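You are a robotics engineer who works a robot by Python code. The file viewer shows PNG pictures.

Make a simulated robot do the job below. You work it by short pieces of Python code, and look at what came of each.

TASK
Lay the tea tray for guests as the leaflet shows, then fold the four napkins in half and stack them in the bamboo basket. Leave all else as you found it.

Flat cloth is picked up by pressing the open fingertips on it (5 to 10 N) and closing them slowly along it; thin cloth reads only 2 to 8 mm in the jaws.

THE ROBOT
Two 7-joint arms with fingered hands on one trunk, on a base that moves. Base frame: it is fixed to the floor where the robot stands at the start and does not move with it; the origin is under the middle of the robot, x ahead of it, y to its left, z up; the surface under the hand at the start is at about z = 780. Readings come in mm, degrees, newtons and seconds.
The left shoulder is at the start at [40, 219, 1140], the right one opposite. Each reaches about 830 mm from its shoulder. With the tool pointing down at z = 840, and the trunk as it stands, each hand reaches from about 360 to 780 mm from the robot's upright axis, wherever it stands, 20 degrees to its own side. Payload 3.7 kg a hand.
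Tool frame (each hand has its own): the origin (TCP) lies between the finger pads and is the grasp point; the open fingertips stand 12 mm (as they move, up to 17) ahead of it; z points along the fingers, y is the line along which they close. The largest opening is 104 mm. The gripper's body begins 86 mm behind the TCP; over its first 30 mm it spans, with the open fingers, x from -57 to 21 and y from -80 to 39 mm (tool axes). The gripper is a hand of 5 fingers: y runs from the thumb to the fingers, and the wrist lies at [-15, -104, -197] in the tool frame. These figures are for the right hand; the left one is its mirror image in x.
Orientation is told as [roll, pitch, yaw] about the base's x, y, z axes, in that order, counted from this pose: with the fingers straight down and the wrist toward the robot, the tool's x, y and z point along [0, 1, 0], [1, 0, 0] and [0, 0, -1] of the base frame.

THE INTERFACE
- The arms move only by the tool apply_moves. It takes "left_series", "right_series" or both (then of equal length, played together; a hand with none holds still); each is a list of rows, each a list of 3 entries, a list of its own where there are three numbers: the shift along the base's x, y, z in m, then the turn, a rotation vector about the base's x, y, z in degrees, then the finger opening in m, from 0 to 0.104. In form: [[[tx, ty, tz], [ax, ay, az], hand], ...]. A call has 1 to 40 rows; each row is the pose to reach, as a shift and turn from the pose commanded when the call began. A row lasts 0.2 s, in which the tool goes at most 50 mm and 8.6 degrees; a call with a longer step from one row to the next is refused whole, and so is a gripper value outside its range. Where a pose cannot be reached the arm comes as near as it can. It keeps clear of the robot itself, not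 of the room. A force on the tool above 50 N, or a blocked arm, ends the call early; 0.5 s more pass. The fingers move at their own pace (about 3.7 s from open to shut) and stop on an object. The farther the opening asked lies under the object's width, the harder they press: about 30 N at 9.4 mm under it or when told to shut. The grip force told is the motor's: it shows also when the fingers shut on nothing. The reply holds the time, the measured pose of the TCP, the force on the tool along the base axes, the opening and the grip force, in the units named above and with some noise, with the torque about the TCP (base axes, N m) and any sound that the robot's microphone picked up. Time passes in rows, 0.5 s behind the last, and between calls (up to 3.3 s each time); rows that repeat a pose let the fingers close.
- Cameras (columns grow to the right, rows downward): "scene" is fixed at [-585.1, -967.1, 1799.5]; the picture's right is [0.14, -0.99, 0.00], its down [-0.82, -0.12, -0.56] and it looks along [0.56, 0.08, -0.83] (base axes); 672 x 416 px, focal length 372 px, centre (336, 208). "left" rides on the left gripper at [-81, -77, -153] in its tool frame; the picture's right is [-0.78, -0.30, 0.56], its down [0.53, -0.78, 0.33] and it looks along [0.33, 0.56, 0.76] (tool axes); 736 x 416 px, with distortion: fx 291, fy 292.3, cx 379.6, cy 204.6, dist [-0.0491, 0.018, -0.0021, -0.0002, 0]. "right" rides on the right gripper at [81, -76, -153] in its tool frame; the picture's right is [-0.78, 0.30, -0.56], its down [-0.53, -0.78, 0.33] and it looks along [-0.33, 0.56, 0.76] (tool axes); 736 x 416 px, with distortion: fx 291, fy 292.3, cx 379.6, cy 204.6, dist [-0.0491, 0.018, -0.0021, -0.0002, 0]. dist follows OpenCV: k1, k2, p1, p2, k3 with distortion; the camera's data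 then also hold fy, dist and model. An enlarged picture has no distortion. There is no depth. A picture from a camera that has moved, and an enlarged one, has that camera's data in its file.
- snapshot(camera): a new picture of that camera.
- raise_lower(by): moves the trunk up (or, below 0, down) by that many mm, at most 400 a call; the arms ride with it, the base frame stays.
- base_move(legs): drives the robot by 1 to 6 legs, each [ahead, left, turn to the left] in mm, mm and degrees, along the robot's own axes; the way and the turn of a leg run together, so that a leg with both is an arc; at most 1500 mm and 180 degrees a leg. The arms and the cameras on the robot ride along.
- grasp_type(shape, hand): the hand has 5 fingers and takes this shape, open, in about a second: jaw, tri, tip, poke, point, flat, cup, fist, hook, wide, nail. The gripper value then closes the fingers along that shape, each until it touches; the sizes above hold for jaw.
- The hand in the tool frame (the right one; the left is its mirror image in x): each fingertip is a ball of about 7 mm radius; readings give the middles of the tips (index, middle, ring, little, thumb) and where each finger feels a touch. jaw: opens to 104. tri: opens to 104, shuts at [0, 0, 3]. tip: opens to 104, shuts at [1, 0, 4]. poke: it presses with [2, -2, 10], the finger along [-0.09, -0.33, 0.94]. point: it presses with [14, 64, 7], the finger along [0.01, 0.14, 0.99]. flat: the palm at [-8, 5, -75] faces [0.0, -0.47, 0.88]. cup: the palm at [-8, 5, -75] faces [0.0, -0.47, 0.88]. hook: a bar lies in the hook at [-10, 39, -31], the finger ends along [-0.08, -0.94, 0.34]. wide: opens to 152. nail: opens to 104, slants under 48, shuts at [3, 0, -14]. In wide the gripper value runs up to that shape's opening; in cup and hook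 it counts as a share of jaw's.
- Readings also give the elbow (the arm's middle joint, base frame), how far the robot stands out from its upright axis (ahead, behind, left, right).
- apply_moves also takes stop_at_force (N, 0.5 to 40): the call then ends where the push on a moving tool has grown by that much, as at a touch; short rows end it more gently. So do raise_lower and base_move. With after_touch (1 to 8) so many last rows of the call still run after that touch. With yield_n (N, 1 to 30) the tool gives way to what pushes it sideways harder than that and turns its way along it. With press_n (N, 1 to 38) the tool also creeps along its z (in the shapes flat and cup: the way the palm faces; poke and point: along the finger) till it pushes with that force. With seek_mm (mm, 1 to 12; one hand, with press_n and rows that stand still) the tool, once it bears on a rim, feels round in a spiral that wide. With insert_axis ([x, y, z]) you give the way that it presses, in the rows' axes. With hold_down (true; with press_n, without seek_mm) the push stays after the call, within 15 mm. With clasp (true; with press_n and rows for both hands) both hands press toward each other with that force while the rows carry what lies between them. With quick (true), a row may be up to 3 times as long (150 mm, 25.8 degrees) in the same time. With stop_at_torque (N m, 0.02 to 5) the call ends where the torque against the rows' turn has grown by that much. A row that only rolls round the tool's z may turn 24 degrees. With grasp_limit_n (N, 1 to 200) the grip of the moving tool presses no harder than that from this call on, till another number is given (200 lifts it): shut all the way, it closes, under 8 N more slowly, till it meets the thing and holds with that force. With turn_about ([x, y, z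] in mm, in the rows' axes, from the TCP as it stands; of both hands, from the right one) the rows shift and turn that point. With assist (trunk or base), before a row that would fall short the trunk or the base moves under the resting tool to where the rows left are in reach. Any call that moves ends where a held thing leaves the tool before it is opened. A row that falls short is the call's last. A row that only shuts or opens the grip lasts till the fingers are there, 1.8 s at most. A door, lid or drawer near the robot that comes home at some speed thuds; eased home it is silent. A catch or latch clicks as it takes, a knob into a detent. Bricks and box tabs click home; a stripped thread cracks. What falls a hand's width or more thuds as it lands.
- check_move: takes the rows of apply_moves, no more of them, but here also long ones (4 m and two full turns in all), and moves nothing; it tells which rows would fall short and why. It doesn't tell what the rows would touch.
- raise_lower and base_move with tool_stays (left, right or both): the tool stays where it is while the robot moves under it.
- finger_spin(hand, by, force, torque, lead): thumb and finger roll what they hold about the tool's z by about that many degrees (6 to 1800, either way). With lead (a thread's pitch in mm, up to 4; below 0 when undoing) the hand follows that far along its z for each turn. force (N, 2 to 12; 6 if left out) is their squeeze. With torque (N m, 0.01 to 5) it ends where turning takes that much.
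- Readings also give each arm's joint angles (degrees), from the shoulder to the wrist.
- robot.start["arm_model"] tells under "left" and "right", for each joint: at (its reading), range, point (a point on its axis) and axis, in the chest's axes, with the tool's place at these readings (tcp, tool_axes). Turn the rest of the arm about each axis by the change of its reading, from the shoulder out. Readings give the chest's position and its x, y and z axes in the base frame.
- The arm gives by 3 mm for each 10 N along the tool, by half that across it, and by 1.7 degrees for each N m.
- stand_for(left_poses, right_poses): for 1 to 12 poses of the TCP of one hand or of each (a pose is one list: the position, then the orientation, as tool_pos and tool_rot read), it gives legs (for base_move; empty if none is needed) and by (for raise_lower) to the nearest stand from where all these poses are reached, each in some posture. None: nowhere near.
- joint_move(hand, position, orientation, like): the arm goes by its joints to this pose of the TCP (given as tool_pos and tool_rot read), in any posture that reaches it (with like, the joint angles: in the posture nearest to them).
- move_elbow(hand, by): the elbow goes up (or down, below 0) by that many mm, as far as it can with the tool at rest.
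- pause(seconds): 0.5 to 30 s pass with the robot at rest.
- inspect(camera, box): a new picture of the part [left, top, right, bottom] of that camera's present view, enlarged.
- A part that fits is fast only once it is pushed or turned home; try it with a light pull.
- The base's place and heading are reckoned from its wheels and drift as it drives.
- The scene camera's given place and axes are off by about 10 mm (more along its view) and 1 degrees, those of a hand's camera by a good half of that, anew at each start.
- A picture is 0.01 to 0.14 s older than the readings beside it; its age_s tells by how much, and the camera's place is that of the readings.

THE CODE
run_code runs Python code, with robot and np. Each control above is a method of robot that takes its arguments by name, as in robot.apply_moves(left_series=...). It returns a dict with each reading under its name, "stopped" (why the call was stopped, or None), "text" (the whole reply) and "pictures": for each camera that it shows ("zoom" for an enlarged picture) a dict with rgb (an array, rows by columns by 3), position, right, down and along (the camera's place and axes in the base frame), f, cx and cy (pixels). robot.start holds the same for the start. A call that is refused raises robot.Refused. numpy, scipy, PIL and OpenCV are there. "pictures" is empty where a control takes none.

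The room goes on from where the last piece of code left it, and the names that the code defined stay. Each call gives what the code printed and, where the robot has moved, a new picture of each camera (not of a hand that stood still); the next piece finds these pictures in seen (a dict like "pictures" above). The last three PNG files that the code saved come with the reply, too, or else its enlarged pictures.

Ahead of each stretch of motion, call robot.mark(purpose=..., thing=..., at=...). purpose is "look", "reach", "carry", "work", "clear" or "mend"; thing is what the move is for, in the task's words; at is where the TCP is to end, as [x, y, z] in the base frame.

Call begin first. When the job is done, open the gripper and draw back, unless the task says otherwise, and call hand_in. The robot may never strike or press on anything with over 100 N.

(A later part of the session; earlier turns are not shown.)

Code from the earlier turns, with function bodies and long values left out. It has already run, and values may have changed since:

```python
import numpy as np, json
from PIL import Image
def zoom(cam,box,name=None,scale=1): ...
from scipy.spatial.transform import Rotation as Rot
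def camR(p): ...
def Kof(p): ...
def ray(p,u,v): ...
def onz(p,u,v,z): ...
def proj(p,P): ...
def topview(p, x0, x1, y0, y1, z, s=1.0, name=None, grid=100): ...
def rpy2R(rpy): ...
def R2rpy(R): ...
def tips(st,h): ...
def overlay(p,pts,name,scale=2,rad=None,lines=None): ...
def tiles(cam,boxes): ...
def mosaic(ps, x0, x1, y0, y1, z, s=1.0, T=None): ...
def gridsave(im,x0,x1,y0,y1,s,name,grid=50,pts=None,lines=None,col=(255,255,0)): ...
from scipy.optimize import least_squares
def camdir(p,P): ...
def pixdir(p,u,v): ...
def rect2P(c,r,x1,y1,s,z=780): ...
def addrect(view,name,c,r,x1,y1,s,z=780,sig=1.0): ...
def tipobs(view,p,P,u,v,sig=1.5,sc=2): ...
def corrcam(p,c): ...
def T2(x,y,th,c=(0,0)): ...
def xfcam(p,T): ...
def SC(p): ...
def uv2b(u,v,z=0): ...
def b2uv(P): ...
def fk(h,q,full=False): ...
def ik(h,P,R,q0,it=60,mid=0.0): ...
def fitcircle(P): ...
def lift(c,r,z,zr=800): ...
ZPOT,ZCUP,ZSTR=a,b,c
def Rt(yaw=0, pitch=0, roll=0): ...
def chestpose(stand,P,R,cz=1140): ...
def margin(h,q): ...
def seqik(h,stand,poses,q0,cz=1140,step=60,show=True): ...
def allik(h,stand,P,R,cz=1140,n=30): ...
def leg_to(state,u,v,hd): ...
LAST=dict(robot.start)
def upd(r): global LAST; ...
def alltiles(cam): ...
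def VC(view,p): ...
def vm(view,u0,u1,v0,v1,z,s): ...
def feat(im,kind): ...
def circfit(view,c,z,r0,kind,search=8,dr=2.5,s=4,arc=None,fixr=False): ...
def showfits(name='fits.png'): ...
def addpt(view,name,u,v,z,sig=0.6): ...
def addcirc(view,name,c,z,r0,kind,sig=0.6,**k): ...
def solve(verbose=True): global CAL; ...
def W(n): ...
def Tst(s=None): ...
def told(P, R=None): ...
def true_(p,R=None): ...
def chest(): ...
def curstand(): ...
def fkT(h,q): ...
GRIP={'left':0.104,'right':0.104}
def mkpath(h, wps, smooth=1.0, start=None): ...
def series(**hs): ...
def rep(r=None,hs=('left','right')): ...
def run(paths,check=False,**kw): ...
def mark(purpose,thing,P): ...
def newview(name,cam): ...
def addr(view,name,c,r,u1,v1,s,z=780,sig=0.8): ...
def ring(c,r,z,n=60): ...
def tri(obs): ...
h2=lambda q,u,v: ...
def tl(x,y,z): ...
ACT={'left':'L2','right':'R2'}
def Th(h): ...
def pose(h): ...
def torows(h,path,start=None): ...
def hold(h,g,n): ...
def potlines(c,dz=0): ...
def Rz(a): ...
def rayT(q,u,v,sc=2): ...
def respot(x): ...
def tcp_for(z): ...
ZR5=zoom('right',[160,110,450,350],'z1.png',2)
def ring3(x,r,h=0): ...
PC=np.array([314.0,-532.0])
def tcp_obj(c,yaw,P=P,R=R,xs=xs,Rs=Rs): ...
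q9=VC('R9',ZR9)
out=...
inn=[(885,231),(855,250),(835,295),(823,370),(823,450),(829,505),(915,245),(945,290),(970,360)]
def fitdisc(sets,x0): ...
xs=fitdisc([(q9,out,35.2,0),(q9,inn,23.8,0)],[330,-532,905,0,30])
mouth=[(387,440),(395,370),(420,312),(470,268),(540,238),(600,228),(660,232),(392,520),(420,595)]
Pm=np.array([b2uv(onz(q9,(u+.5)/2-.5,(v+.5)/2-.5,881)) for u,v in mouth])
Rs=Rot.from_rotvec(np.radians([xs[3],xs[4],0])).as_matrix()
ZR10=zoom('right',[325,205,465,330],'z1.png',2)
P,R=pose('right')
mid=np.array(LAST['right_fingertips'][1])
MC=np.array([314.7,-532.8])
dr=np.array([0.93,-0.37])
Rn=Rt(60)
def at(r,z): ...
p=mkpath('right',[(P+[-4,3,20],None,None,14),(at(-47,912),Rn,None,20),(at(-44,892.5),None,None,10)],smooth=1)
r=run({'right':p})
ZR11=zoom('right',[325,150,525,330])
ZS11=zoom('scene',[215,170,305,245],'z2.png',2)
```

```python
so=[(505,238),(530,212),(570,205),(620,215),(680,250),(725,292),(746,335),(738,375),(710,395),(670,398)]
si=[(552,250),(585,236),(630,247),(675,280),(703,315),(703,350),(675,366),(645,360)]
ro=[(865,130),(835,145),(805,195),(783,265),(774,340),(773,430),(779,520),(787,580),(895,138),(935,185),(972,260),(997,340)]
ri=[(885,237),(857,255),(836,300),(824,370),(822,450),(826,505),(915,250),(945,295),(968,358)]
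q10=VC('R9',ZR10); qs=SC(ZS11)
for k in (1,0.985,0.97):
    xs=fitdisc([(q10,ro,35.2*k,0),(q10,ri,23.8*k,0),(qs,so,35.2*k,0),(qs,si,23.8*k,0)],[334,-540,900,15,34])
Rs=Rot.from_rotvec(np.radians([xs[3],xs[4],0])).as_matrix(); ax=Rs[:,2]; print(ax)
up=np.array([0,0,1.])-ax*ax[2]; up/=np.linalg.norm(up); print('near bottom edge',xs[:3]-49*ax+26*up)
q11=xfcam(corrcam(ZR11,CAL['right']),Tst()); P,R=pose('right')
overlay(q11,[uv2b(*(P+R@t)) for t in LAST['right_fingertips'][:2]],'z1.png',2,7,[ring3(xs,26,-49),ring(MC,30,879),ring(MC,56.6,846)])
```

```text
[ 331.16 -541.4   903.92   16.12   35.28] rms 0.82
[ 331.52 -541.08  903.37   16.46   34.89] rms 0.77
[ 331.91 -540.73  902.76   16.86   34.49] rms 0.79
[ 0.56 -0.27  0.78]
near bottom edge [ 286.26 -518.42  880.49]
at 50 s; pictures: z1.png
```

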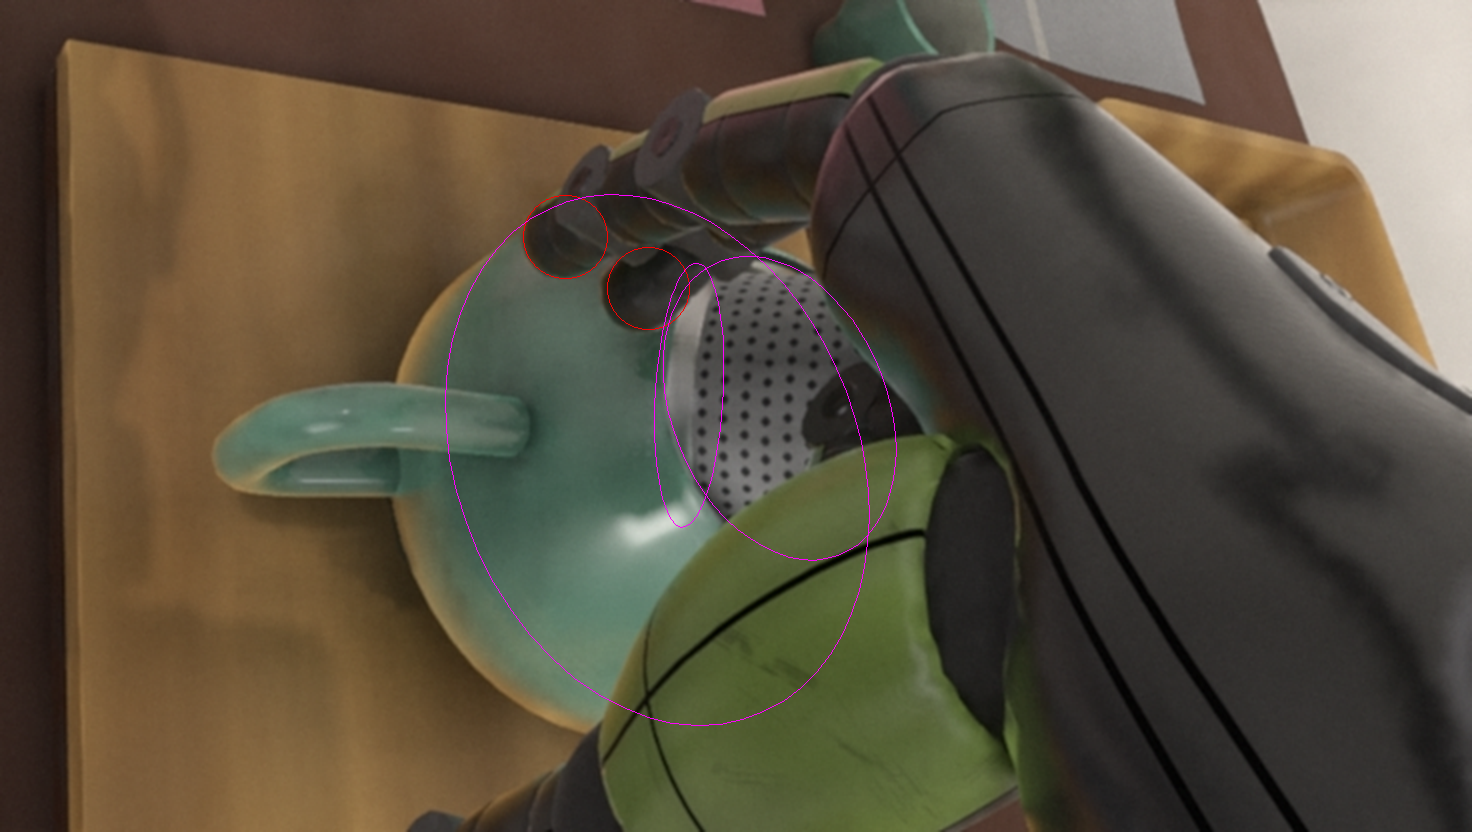

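```python
mark('mend','strainer',at(-29,891.5))
r=run({'right':mkpath('right',[(at(-37,891.5),Rn,None,4),(at(-29,891.5),Rn,None,1.5)],smooth=.5)},stop_at_force=2)
P,R=pose('right'); t=P+R@LAST['right_fingertips'][1]; print(t,(t[:2]-MC)@dr)
ZR12=zoom('right',[325,150,525,330],'z1.png',1.5); ZS12=zoom('scene',[215,170,305,245],'z2.png',1.5)
```

```text
right [ 254.3 -563.2  895.5] [-0.3 -0.1 59.7] F [-0.2  0.1  0.1] T [-0.03  0.01 -0.01] w 90.1 gf 0.0 q [66, 13, -77, 116, 49, -77, 37]
  | right joints allow a turn about the tool's z of: [130.0, -180.0]
[ 288.1  -522.18  891.7 ] -28.669701223076583
at 52 s; pictures: scene, right, z1.png, z2.png
```

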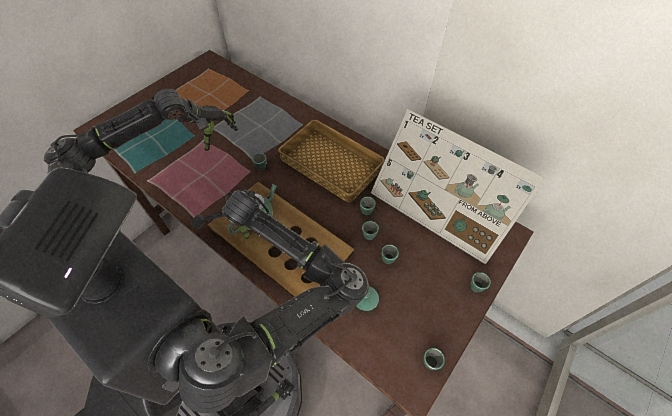

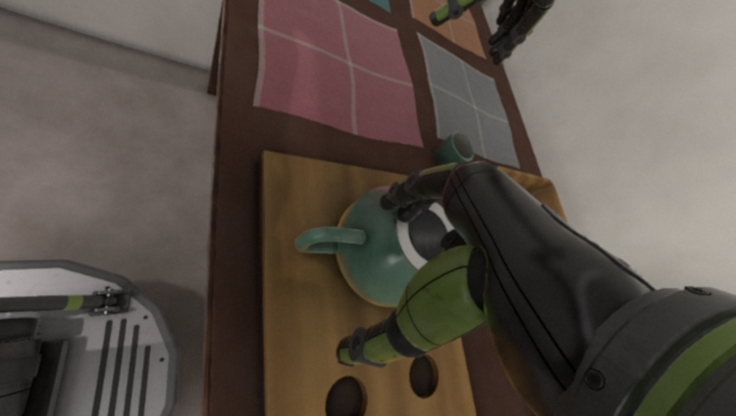

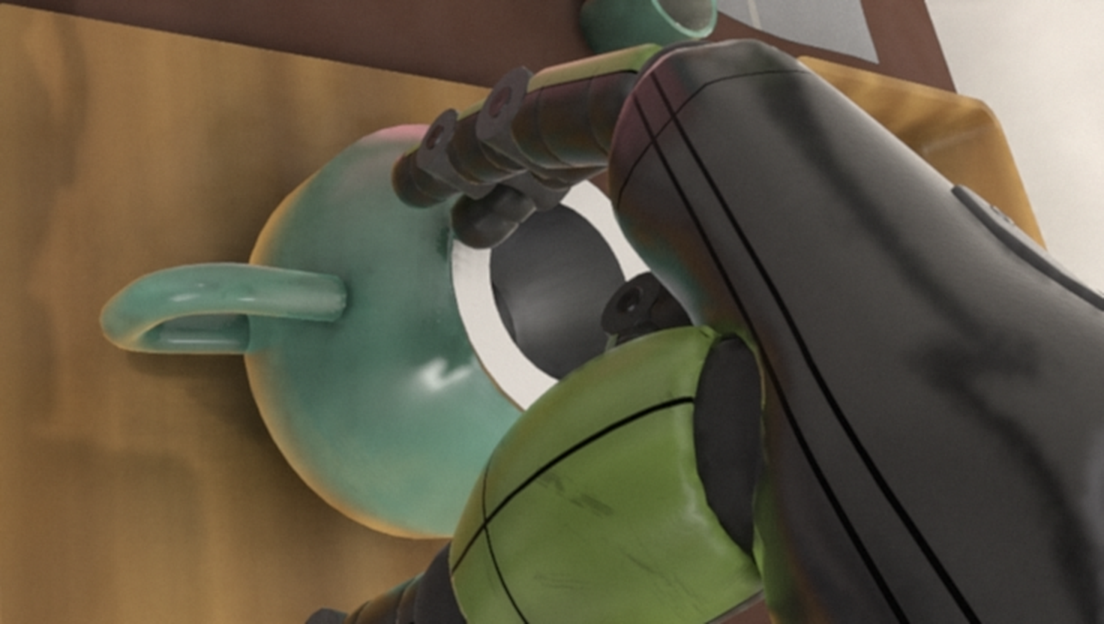

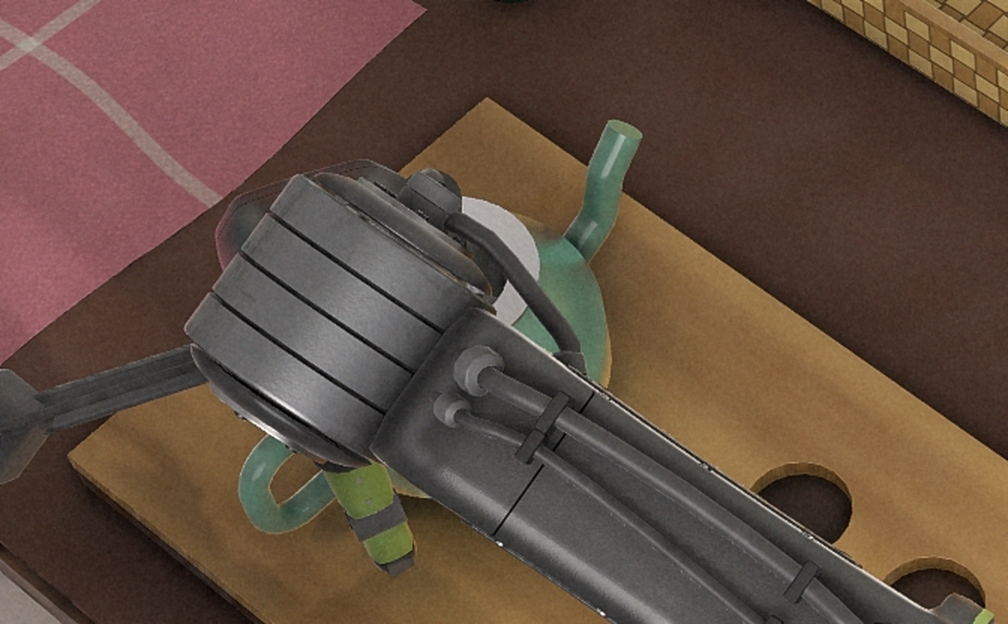

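```python
L_=W('lid')
# knob top centre picked in three enlarged pictures
k=tri([h2(SC(ZSTR),378,131),h2(VC('R5',ZR5),504,149)]); print('knob top',k,'lid',L_)
qL=VC('R5',ZR5)
for z in (796,798,800,802): print(z,b2uv(onz(qL,502/2,208/2,z)), np.linalg.norm(b2uv(onz(qL,502/2,208/2,z))[:2]-k[:2]))
pre=np.array([L_[0],L_[1],850]); P,R=pose('right')
p=mkpath('right',[(P+[0,-8,24],None,90,16),((300,-800,900),Rt(30),42,44),(pre,Rt(10),42,35)],smooth=1.5)
print(len(p)); c=run({'right':p},check=True)
if 'every row is in reach' in c['text']:
    mark('reach','lid',pre); r=run({'right':p}); print(LAST['right_fingertips'])
ZS13=zoom('scene',[215,170,305,245],'z2.png',2)
```

```text
knob top [ 322.26 -957.1   816.08] lid [ 323.57 -956.89  790.4 ]
796 [ 320.09 -962.11  796.  ] 5.455345655384109
798 [ 319.14 -962.55  798.  ] 6.276595390134449
800 [ 318.19 -962.99  800.  ] 7.158098857289721
802 [ 317.23 -963.43  802.  ] 8.080159954947947
15
every row is in reach
right fingertips at the last pose, as now bent (base frame): [[-160.0, -1014.0, 846.0], [-166.0, -1031.0, 846.0], [-227.0, -1025.0, 905.0], [-233.0, -1034.0, 911.0], [-261.0, -985.0, 847.0]]
right [ 323.4 -956.2  850.4] [ 0.2 -0.  10.2] F [ 0.1 -0.1  0.1] T [0.01 0.04 0.  ] w 42.8 gf 0.0 q [48, 76, -64, 127, 47, -56, 49]
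  | right joints allow a turn about the tool's z of: [120.0, -210.0]
[[8.0, 27.3, 3.8], [-9.2, 27.9, 4.2], [-24.9, -6.5, -54.8], [-36.3, -9.2, -61.8], [0.2, -29.4, 2.5]]
at 56 s; pictures: scene, right, z2.png
```

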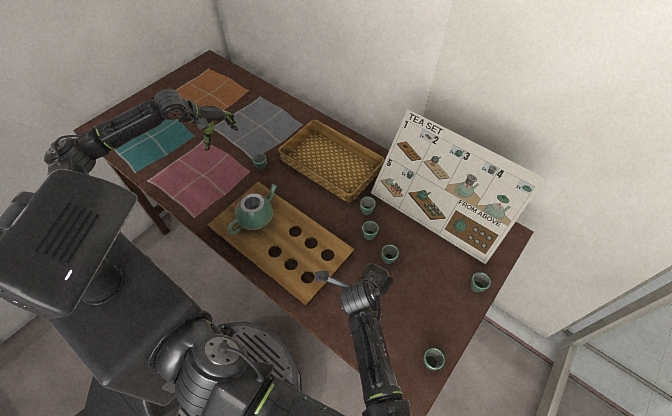

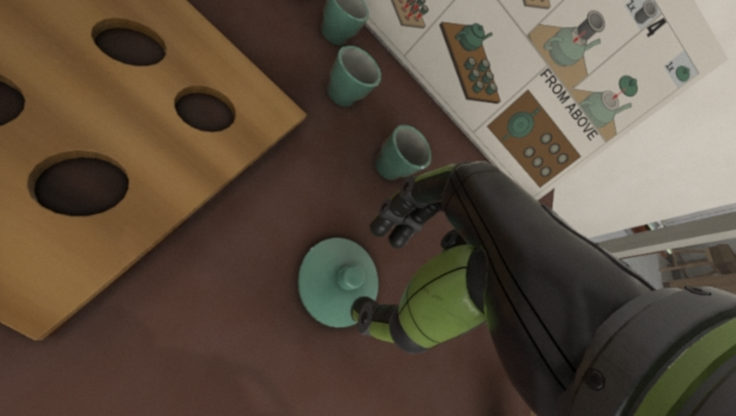

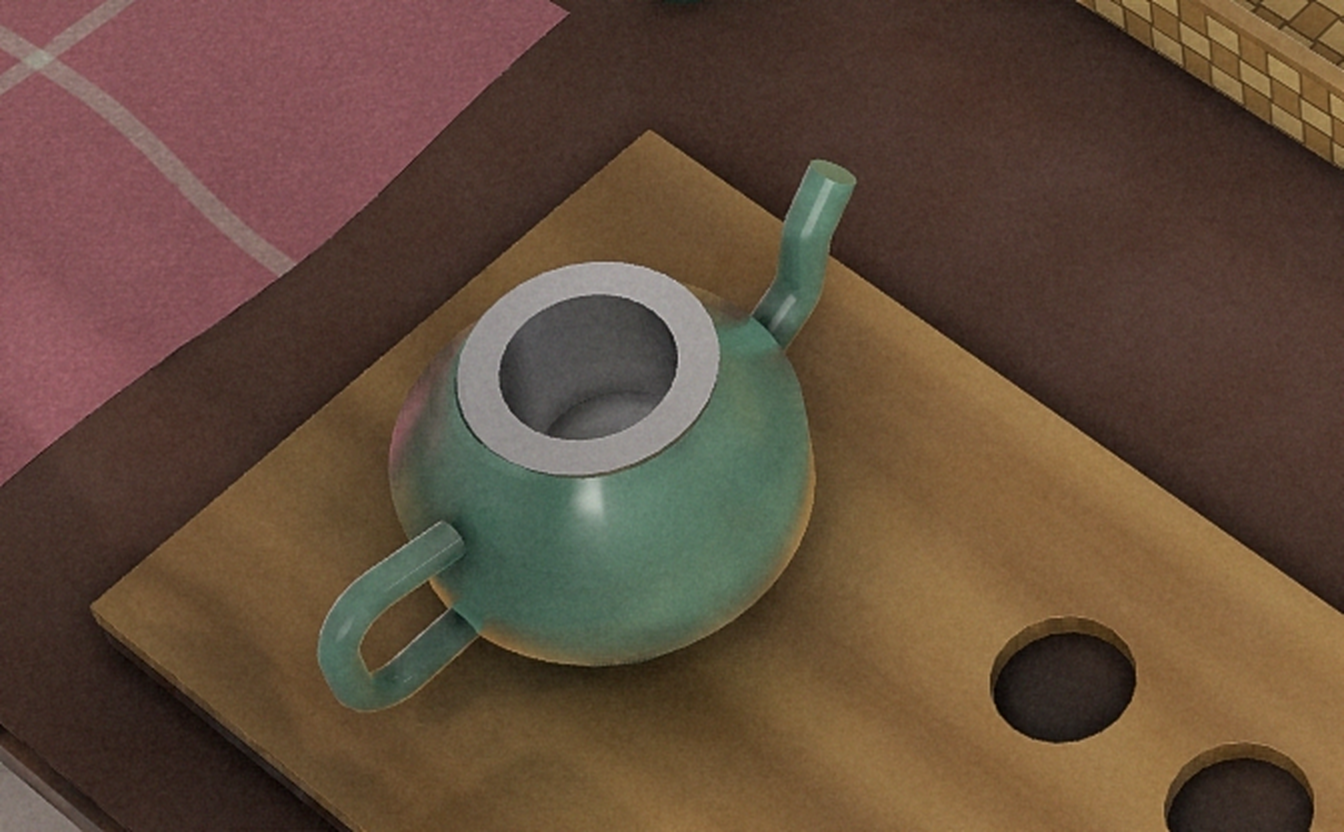

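```python
newview('R10','right'); newview('S10','scene')
for n in ('cupB','cupC'): addcirc('R10',n,W(n)[:2],W(n)[2],21.7,'green_in',search=5,dr=1.2)
for n in ('n3','f3','f2'): addcirc('R10',n,W(n)[:2],W(n)[2],20.5,'hole',search=4,dr=.8)
addcirc('R10','lid',W('lid')[:2],W('lid')[2],36.5,'green_out',search=4,dr=1)
c=circfit('S10',(317,-535),884,35,'bright',search=4,dr=1); c2=circfit('S10',(317,-535),884,23.5,'hole',search=4,dr=1)
showfits(); solve(); ACT['right']='R10'
ZR13=zoom('right',[290,190,440,340]); q=VC('R10',ZR13); L_=W('lid'); print(L_,pose('right')[0])
overlay(q,None,'z1.png',2,lines=[ring(L_,36.5,L_[2]),ring(L_,8.7,814),ring(L_,8.7,801)])
```

```text
cost 15.3 n 419
scene [-0.66 -0.73  5.84 -0.15 -0.37 -0.39]
right [ 1.38 -5.57 -7.77  0.42 -0.36  0.34]
left [ -0.25  -5.13 -10.07   0.15   0.06  -0.42]
tz 779.1480428089723
st {0: array([0., 0., 0.]), 1: array([5.76, 9.79, 0.86])}
  L2 [ 1.82  0.78 -0.3   0.04 -0.01  0.03]
  R3 [ 0.87  0.82  0.65  0.01 -0.01 -0.  ]
  R4 [-0. -0.  0.  0.  0. -0.]
  R5 [ 0.36  0.26  0.29  0.   -0.03 -0.01]
  R6 [ 0.31  0.44  0.19  0.01 -0.01  0.  ]
  R8 [-0.  0. -0.  0.  0. -0.]
  R9 [ 0.  0.  0.  0.  0. -0.]
  R10 [-0.29 -0.12  1.28  0.01 -0.04  0.01]
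big []
[ 323.57 -957.01  789.83] [ 322.89 -957.1   850.96]
at 56 s; pictures: fits.png, z1.png
```

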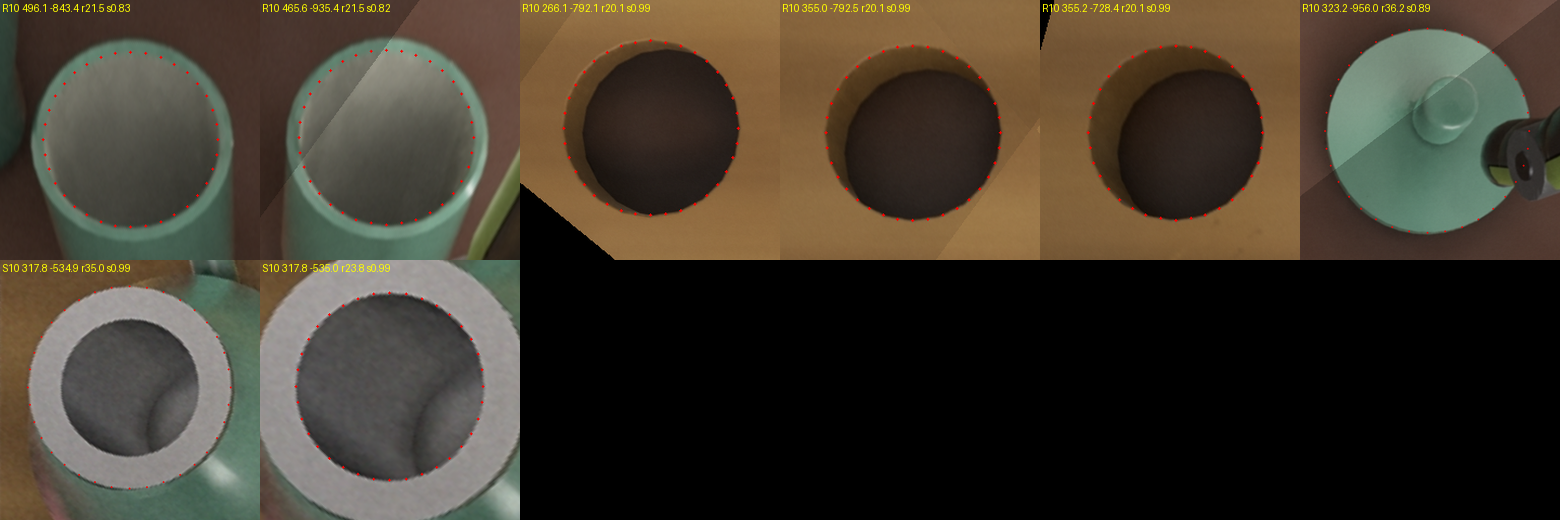

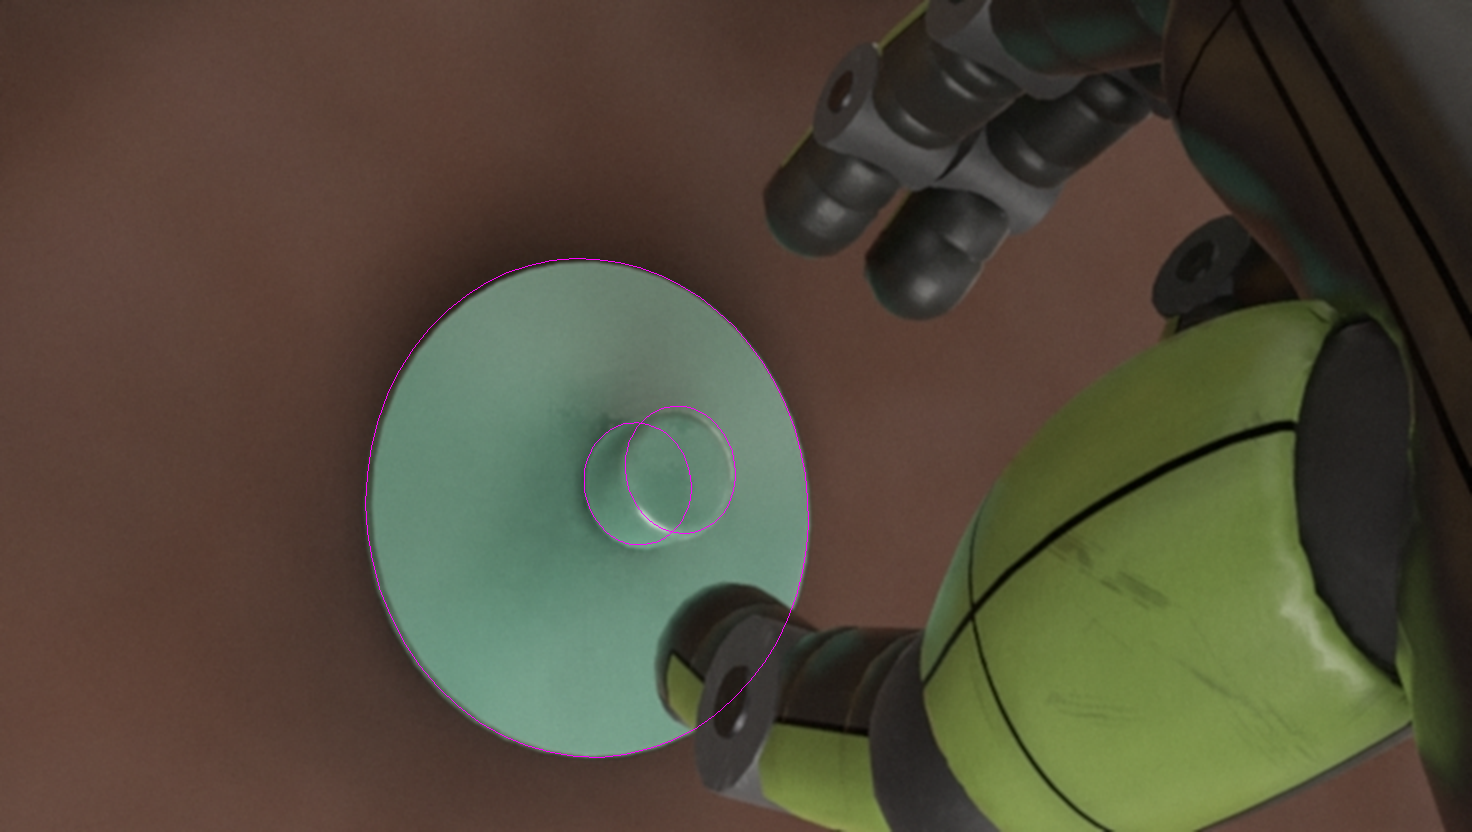

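```python
G=np.array([L_[0]+.3,L_[1]+0.3,811.3])
mark('reach','lid',G)
r=run({'right':mkpath('right',[(G+[0,0,12],Rt(10),32,14),(G,Rt(10),32,7)])})
r=upd(robot.apply_moves(right_series=hold('right',0,2),grasp_limit_n=10)); rep(r,['right']); print(LAST['right_fingertips'])
ZR14=zoom('right',[290,190,440,340]); q=xfcam(corrcam(ZR14,CAL['right']),Th('right'))
overlay(q,None,'z1.png',2,lines=[ring(L_,36.3,L_[2]),ring(L_,8.7,814),ring(L_,8.7,801)])
```

```text
right [ 324.3 -956.8  810.9] [-0.3 -0.   9.9] F [ 0.1 -0.2  0.3] T [0.01 0.06 0.02] w 33.1 gf 0.1 q [44, 74, -66, 124, 39, -53, 52]
  | right joints allow a turn about the tool's z of: [120.0, -210.0]
right [ 323.7 -956.6  811.2] [-0.3 -0.   9.8] F [-0.2  0.1  0.7] T [-0.02  0.01 -0.01] w 8.5 gf 6.9 q [44, 74, -66, 124, 39, -53, 52]
  | left_mean force: [-0.33, -0.38, 0.05]
  | right_mean force: [-0.02, 0.14, 0.41]
  | right_touch: [[4.5, 3.8, 4.3], [-6.7, 7.6, 3.6], -, -, [-1.5, -9.4, 3.4]]
  | right joints allow a turn about the tool's z of: [120.0, -210.0]
[[8.5, 8.3, 4.4], [-9.4, 12.3, 4.0], [-24.2, -7.2, -61.5], [-36.5, -9.1, -67.9], [0.7, -13.4, 2.6]]
at 60 s; pictures: scene, right, z1.png
```

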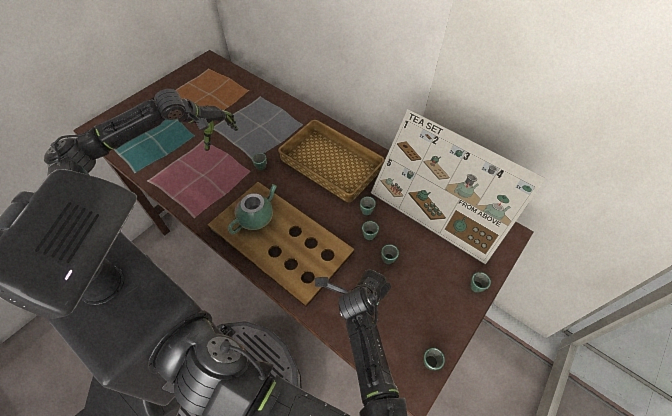

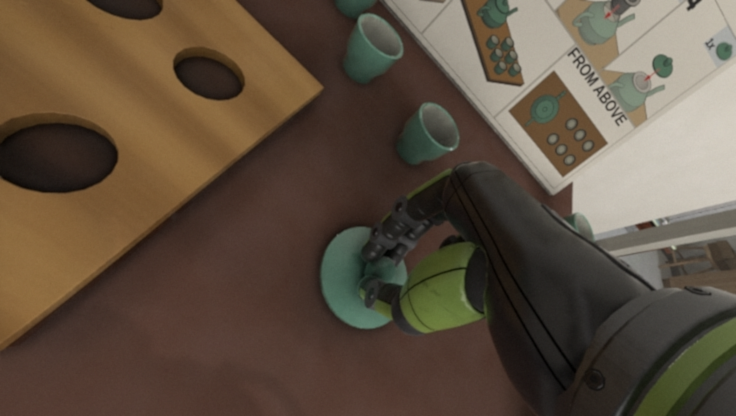

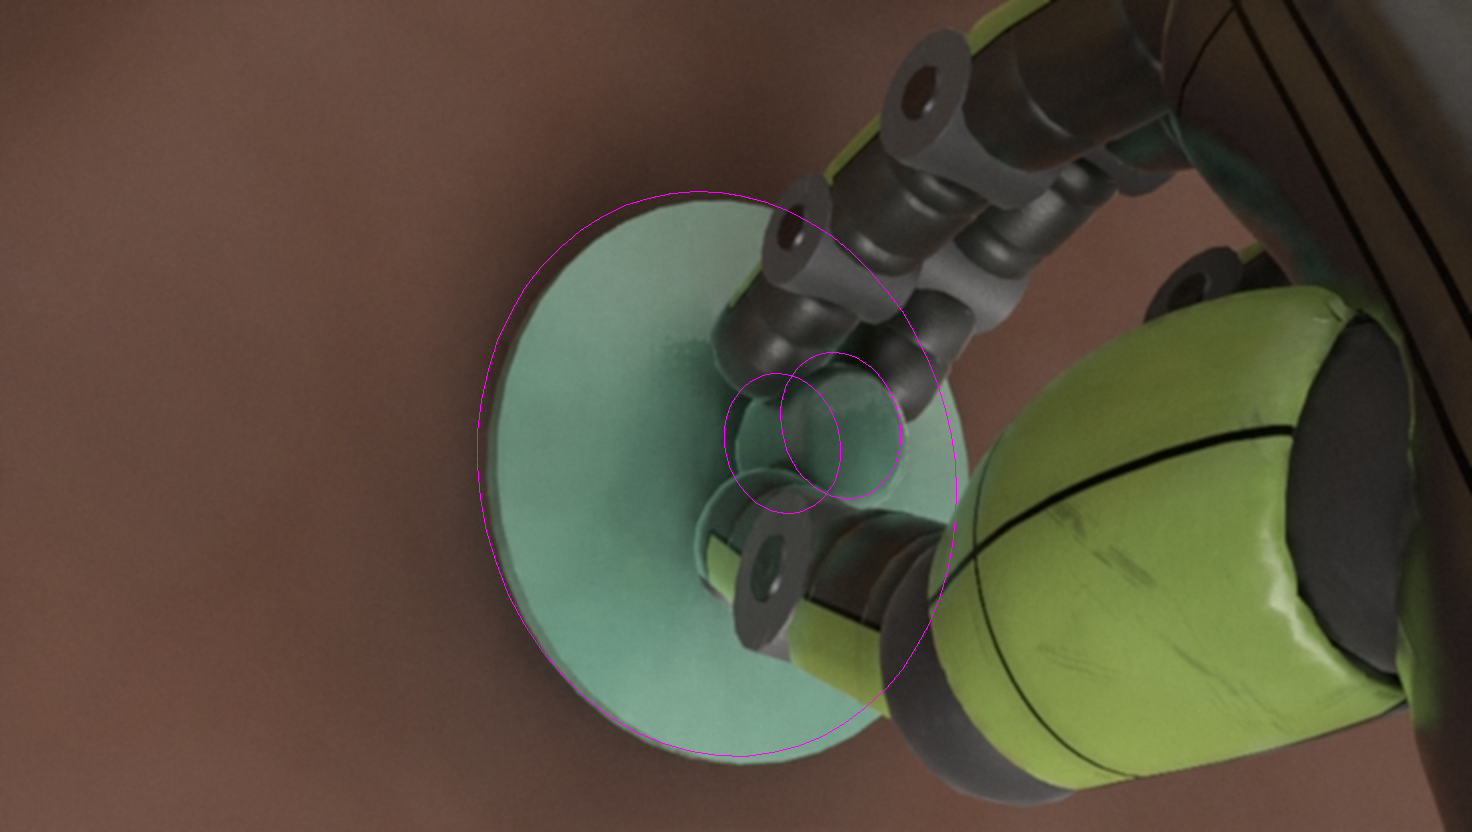

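```python
P,R=pose('right'); lidc=np.array([L_[0]-0.5,L_[1]-1.7,L_[2]]); SCn=np.array([317.7,-535.0])
def tcp_obj(c,yaw): return np.array(c,float)+Rz(yaw)@(P-lidc),Rz(yaw)@R
w1=tcp_obj((322,-935,870),3); w2=tcp_obj((318,-650,918),36); w3=tcp_obj((*SCn,903),42)
p=mkpath('right',[(P+[0,0,20],None,None,14),(*w1,None,30),(*w2,None,40),(*w3,None,28)],smooth=1.5)
print(len(p)); c=run({'right':p},check=True)
if 'every row is in reach' in c['text']:
    mark('carry','lid',w3[0]); r=run({'right':p}); print(LAST['right_fingertips'])
    newview('R11','right'); ZR15=zoom('right',[270,190,450,360]); ZS15=zoom('scene',[215,165,305,240]); lc=np.r_[SCn,903]
    L=[ring(lc,36.3,903),ring(SCn,35,884),ring(SCn,23.8,884)]
    overlay(VC('R11',ZR15),None,'z1.png',2,lines=L+[ring(PC,56.6,846)]); overlay(SC(ZS15),None,'z2.png',2,lines=L)
```

```text
19
every row is in reach
right fingertips at the last pose, as now bent (base frame): [[6.0, -626.0, 919.0], [15.0, -641.0, 919.0], [3.0, -661.0, 985.0], [6.0, -673.0, 991.0], [-12.0, -642.0, 920.0]]
right [ 317.  -533.   924.2] [-0.   0.2 51.7] F [ 0.   0.1 -0.4] T [-0.02  0.02 -0.01] w 11.2 gf 6.8 q [71, 6, -74, 101, 51, -77, 38]
  | right_touch: [[3.4, 3.5, 4.5], [-7.2, 7.5, 3.0], -, -, [-2.0, -8.6, 2.1]]
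  | right joints allow a turn about the tool's z of: [100.0, -120.0]
[[8.5, 8.3, 4.4], [-10.0, 11.8, 4.5], [-25.0, -3.9, -66.9], [-36.9, -4.5, -70.7], [0.3, -14.8, 2.1]]
at 65 s; pictures: scene, right, z1.png, z2.png
```

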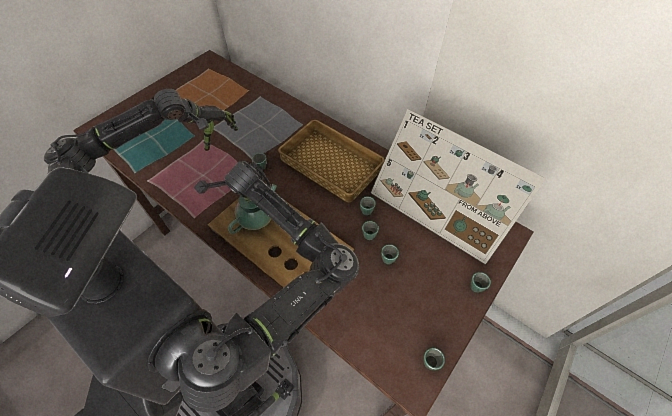

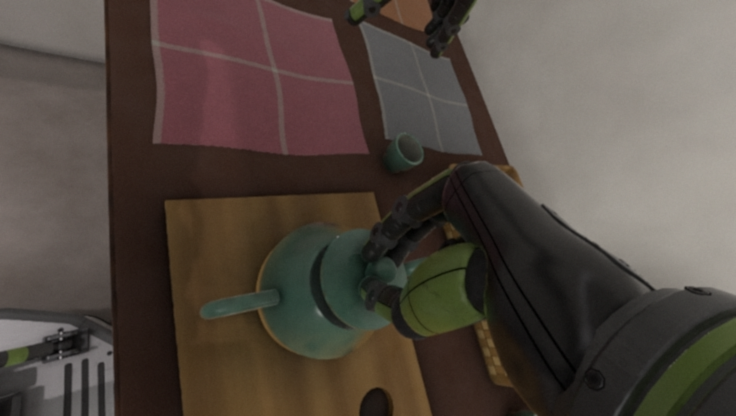

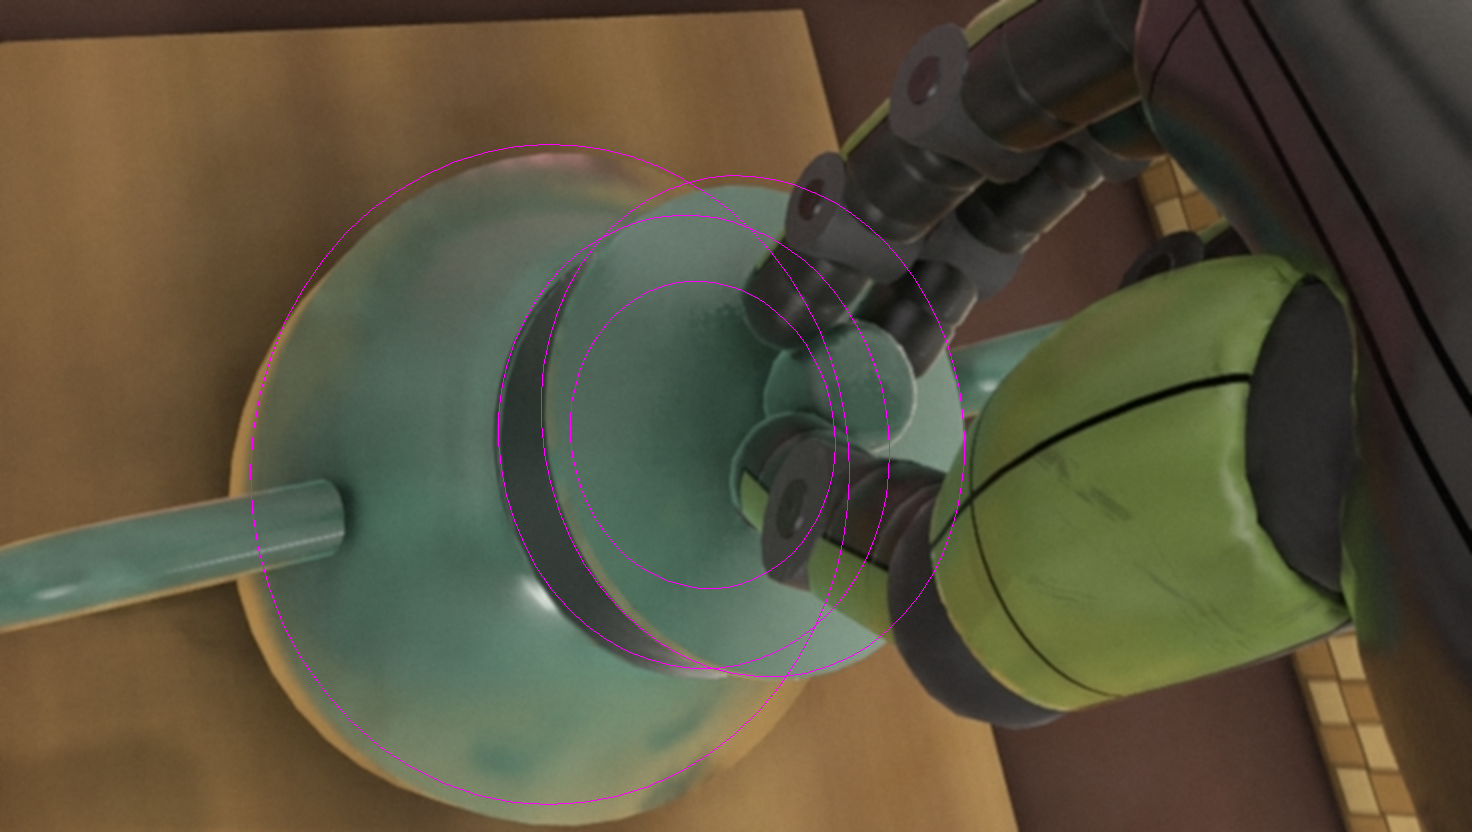

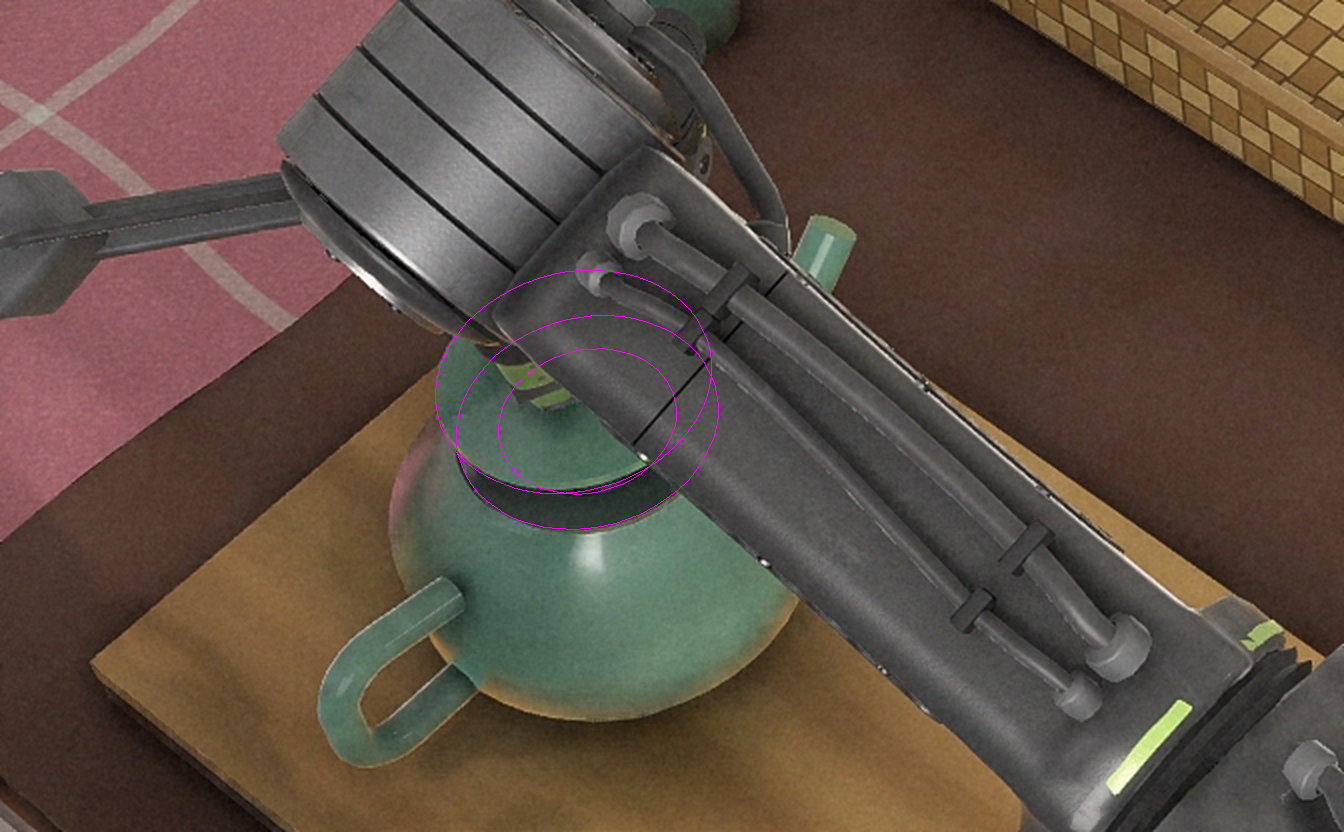

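```python
P,R=pose('right'); Tg=P+[-0.8,-0.2,-22]
mark('carry','lid',Tg+[0,0,4])
r=run({'right':mkpath('right',[(P+[-0.8,-0.2,-7],None,None,4),(Tg,None,None,2.5)],smooth=.5)},stop_at_force=2.5)
ZR16=zoom('right',[270,190,450,360]); q=xfcam(corrcam(ZR16,CAL['right']),Tst())
overlay(q,None,'z1.png',2,lines=[ring(SCn,36.3,886)])
```

```text
STOPPED: stopped in row 9 (right hand): the force on the tool changed by as much as was asked; the commanded pose now lies on the row's line, as far along as the tool got
right [ 315.4 -533.4  905.6] [-0.1  0.2 51.7] F [ 0.1 -0.   1.6] T [-0.03  0.03 -0.01] w 11.2 gf 9.7 q [69, 6, -75, 101, 49, -76, 38]
  | right_touch: [[4.1, 3.9, 2.3], [-7.7, 8.4, 3.2], -, -, [-1.9, -8.4, 3.4]]
  | right joints allow a turn about the tool's z of: [100.0, -120.0]
  | stopped in row 9 (right hand): the force on the tool changed by as much as was asked; the commanded pose now lies on the row's line, as far along as the tool got
at 67 s; pictures: scene, right, z1.png
```

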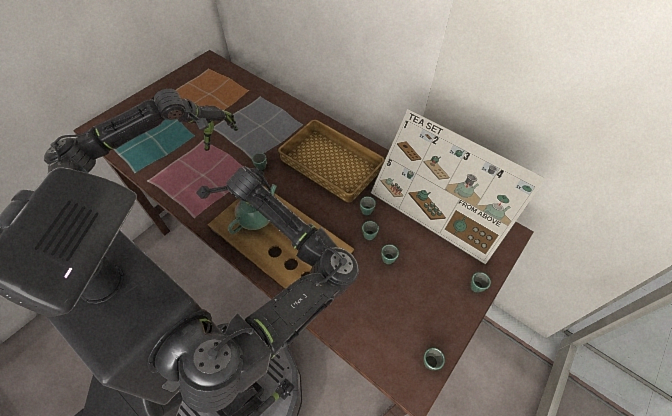

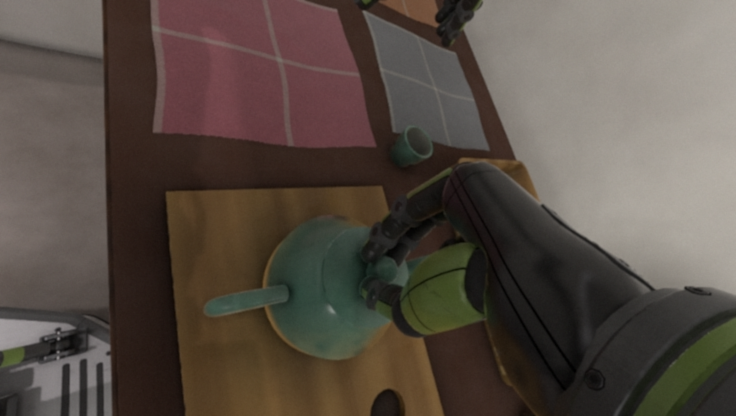

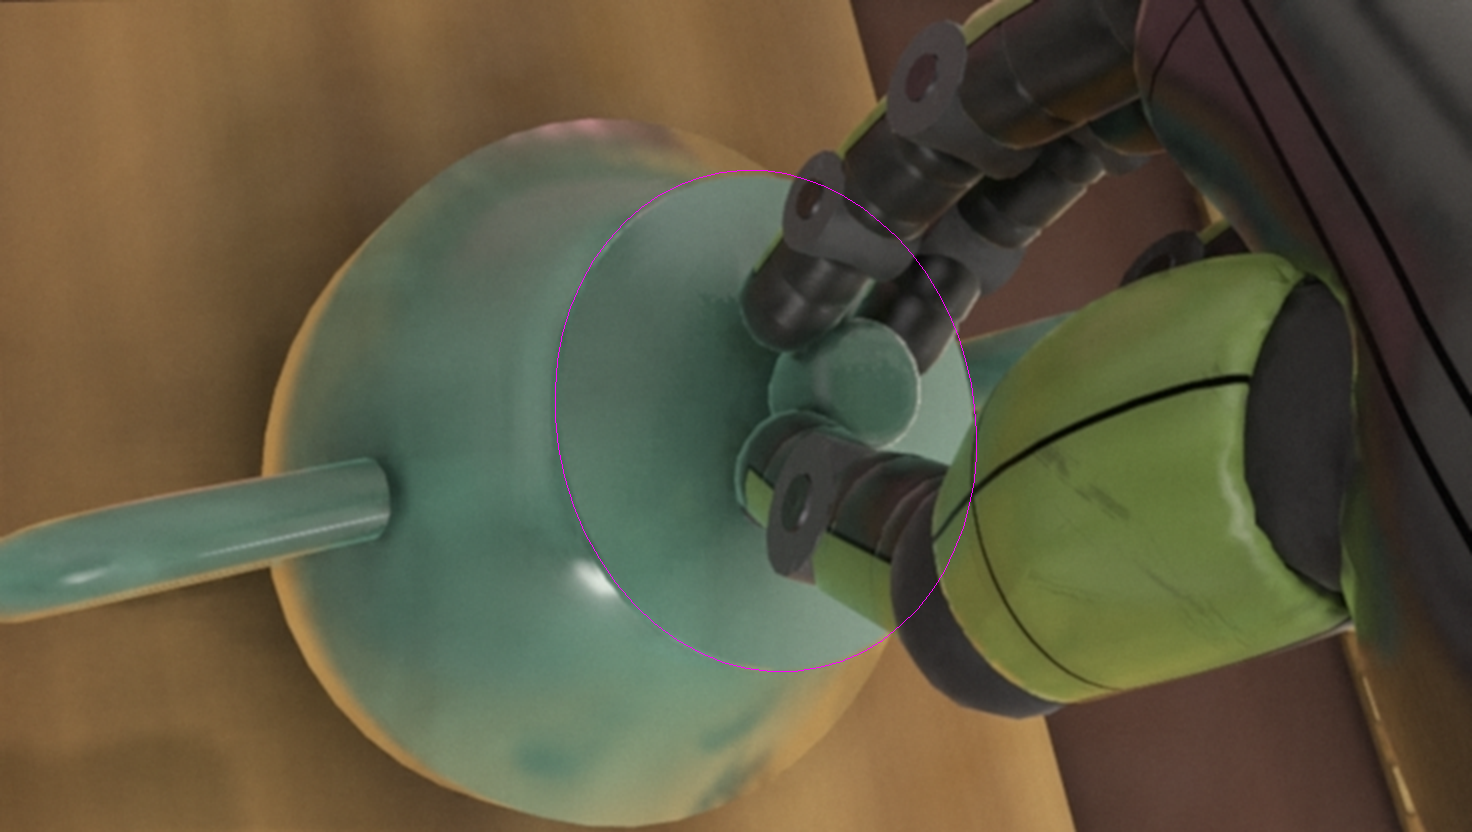

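```python
P,R=pose('right')
mark('clear','lid',P+[0,0,30])
r=upd(robot.apply_moves(right_series=hold('right',34,1)))
r=upd(robot.grasp_type(shape='tri',hand='left')); GRIP['left']=.104
E=W('cupE'); C1=W('cup1'); preE=np.r_[E[:2],865]; pre1=np.r_[C1[:2],865]
pr=mkpath('right',[(P+[0,-6,32],None,34,16),((300,-1020,915),Rt(10),72,46),(preE,Rt(0),72,38)],smooth=1.5)
pl=mkpath('left',[(None,None,104,None,6),(pre1,Rt(-5),72,12)],smooth=1.5)
print(len(pr),len(pl)); c=run({'right':pr,'left':pl},check=True)
if 'every row is in reach' in c['text']:
    mark('reach','cup',preE); r=run({'right':pr,'left':pl}); print(LAST['right_fingertips'],LAST['left_fingertips'])
ZS13=zoom('scene',[215,165,305,245],'z2.png',2)
```

```text
21 20
every row is in reach
left fingertips at the last pose, as now bent (base frame): [[265.0, -632.0, 864.0], [276.0, -619.0, 863.0], [232.0, -567.0, 920.0], [237.0, -556.0, 924.0], [174.0, -556.0, 865.0]]
right fingertips at the last pose, as now bent (base frame): [[-330.0, -1189.0, 861.0], [-340.0, -1204.0, 861.0], [-375.0, -1202.0, 919.0], [-381.0, -1211.0, 926.0], [-377.0, -1172.0, 861.0]]
right [  292.2 -1187.    865.7] [ 0.  -0.2  0.4] F [-0.1 -0.2  0. ] T [0.04 0.01 0.  ] w 69.5 gf 0.1 q [47, 102, -69, 106, 85, -30, 10]
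left [ 485.7 -379.1  865.7] [-0.2  0.  -4.8] F [-0.2 -0.4 -0.2] T [ 0.03 -0.04  0.03] w 71.7 gf 0.0 q [50, 48, -44, 91, 48, -69, 26]
  | left joints allow a turn about the tool's z of: [90.0, -140.0]
  | right joints allow a turn about the tool's z of: [0.0, 0.0]
[[9.6, 42.5, 4.9], [-9.4, 43.0, 3.2], [-25.0, -7.0, -54.9], [-36.0, -7.6, -61.1], [-0.5, -43.2, 3.2]] [[-7.8, 42.6, 4.3], [8.7, 43.4, 3.5], [24.4, -6.9, -54.9], [36.4, -8.3, -62.5], [-0.1, -44.2, 3.2]]
at 75 s; pictures: scene, right, left, z2.png
```

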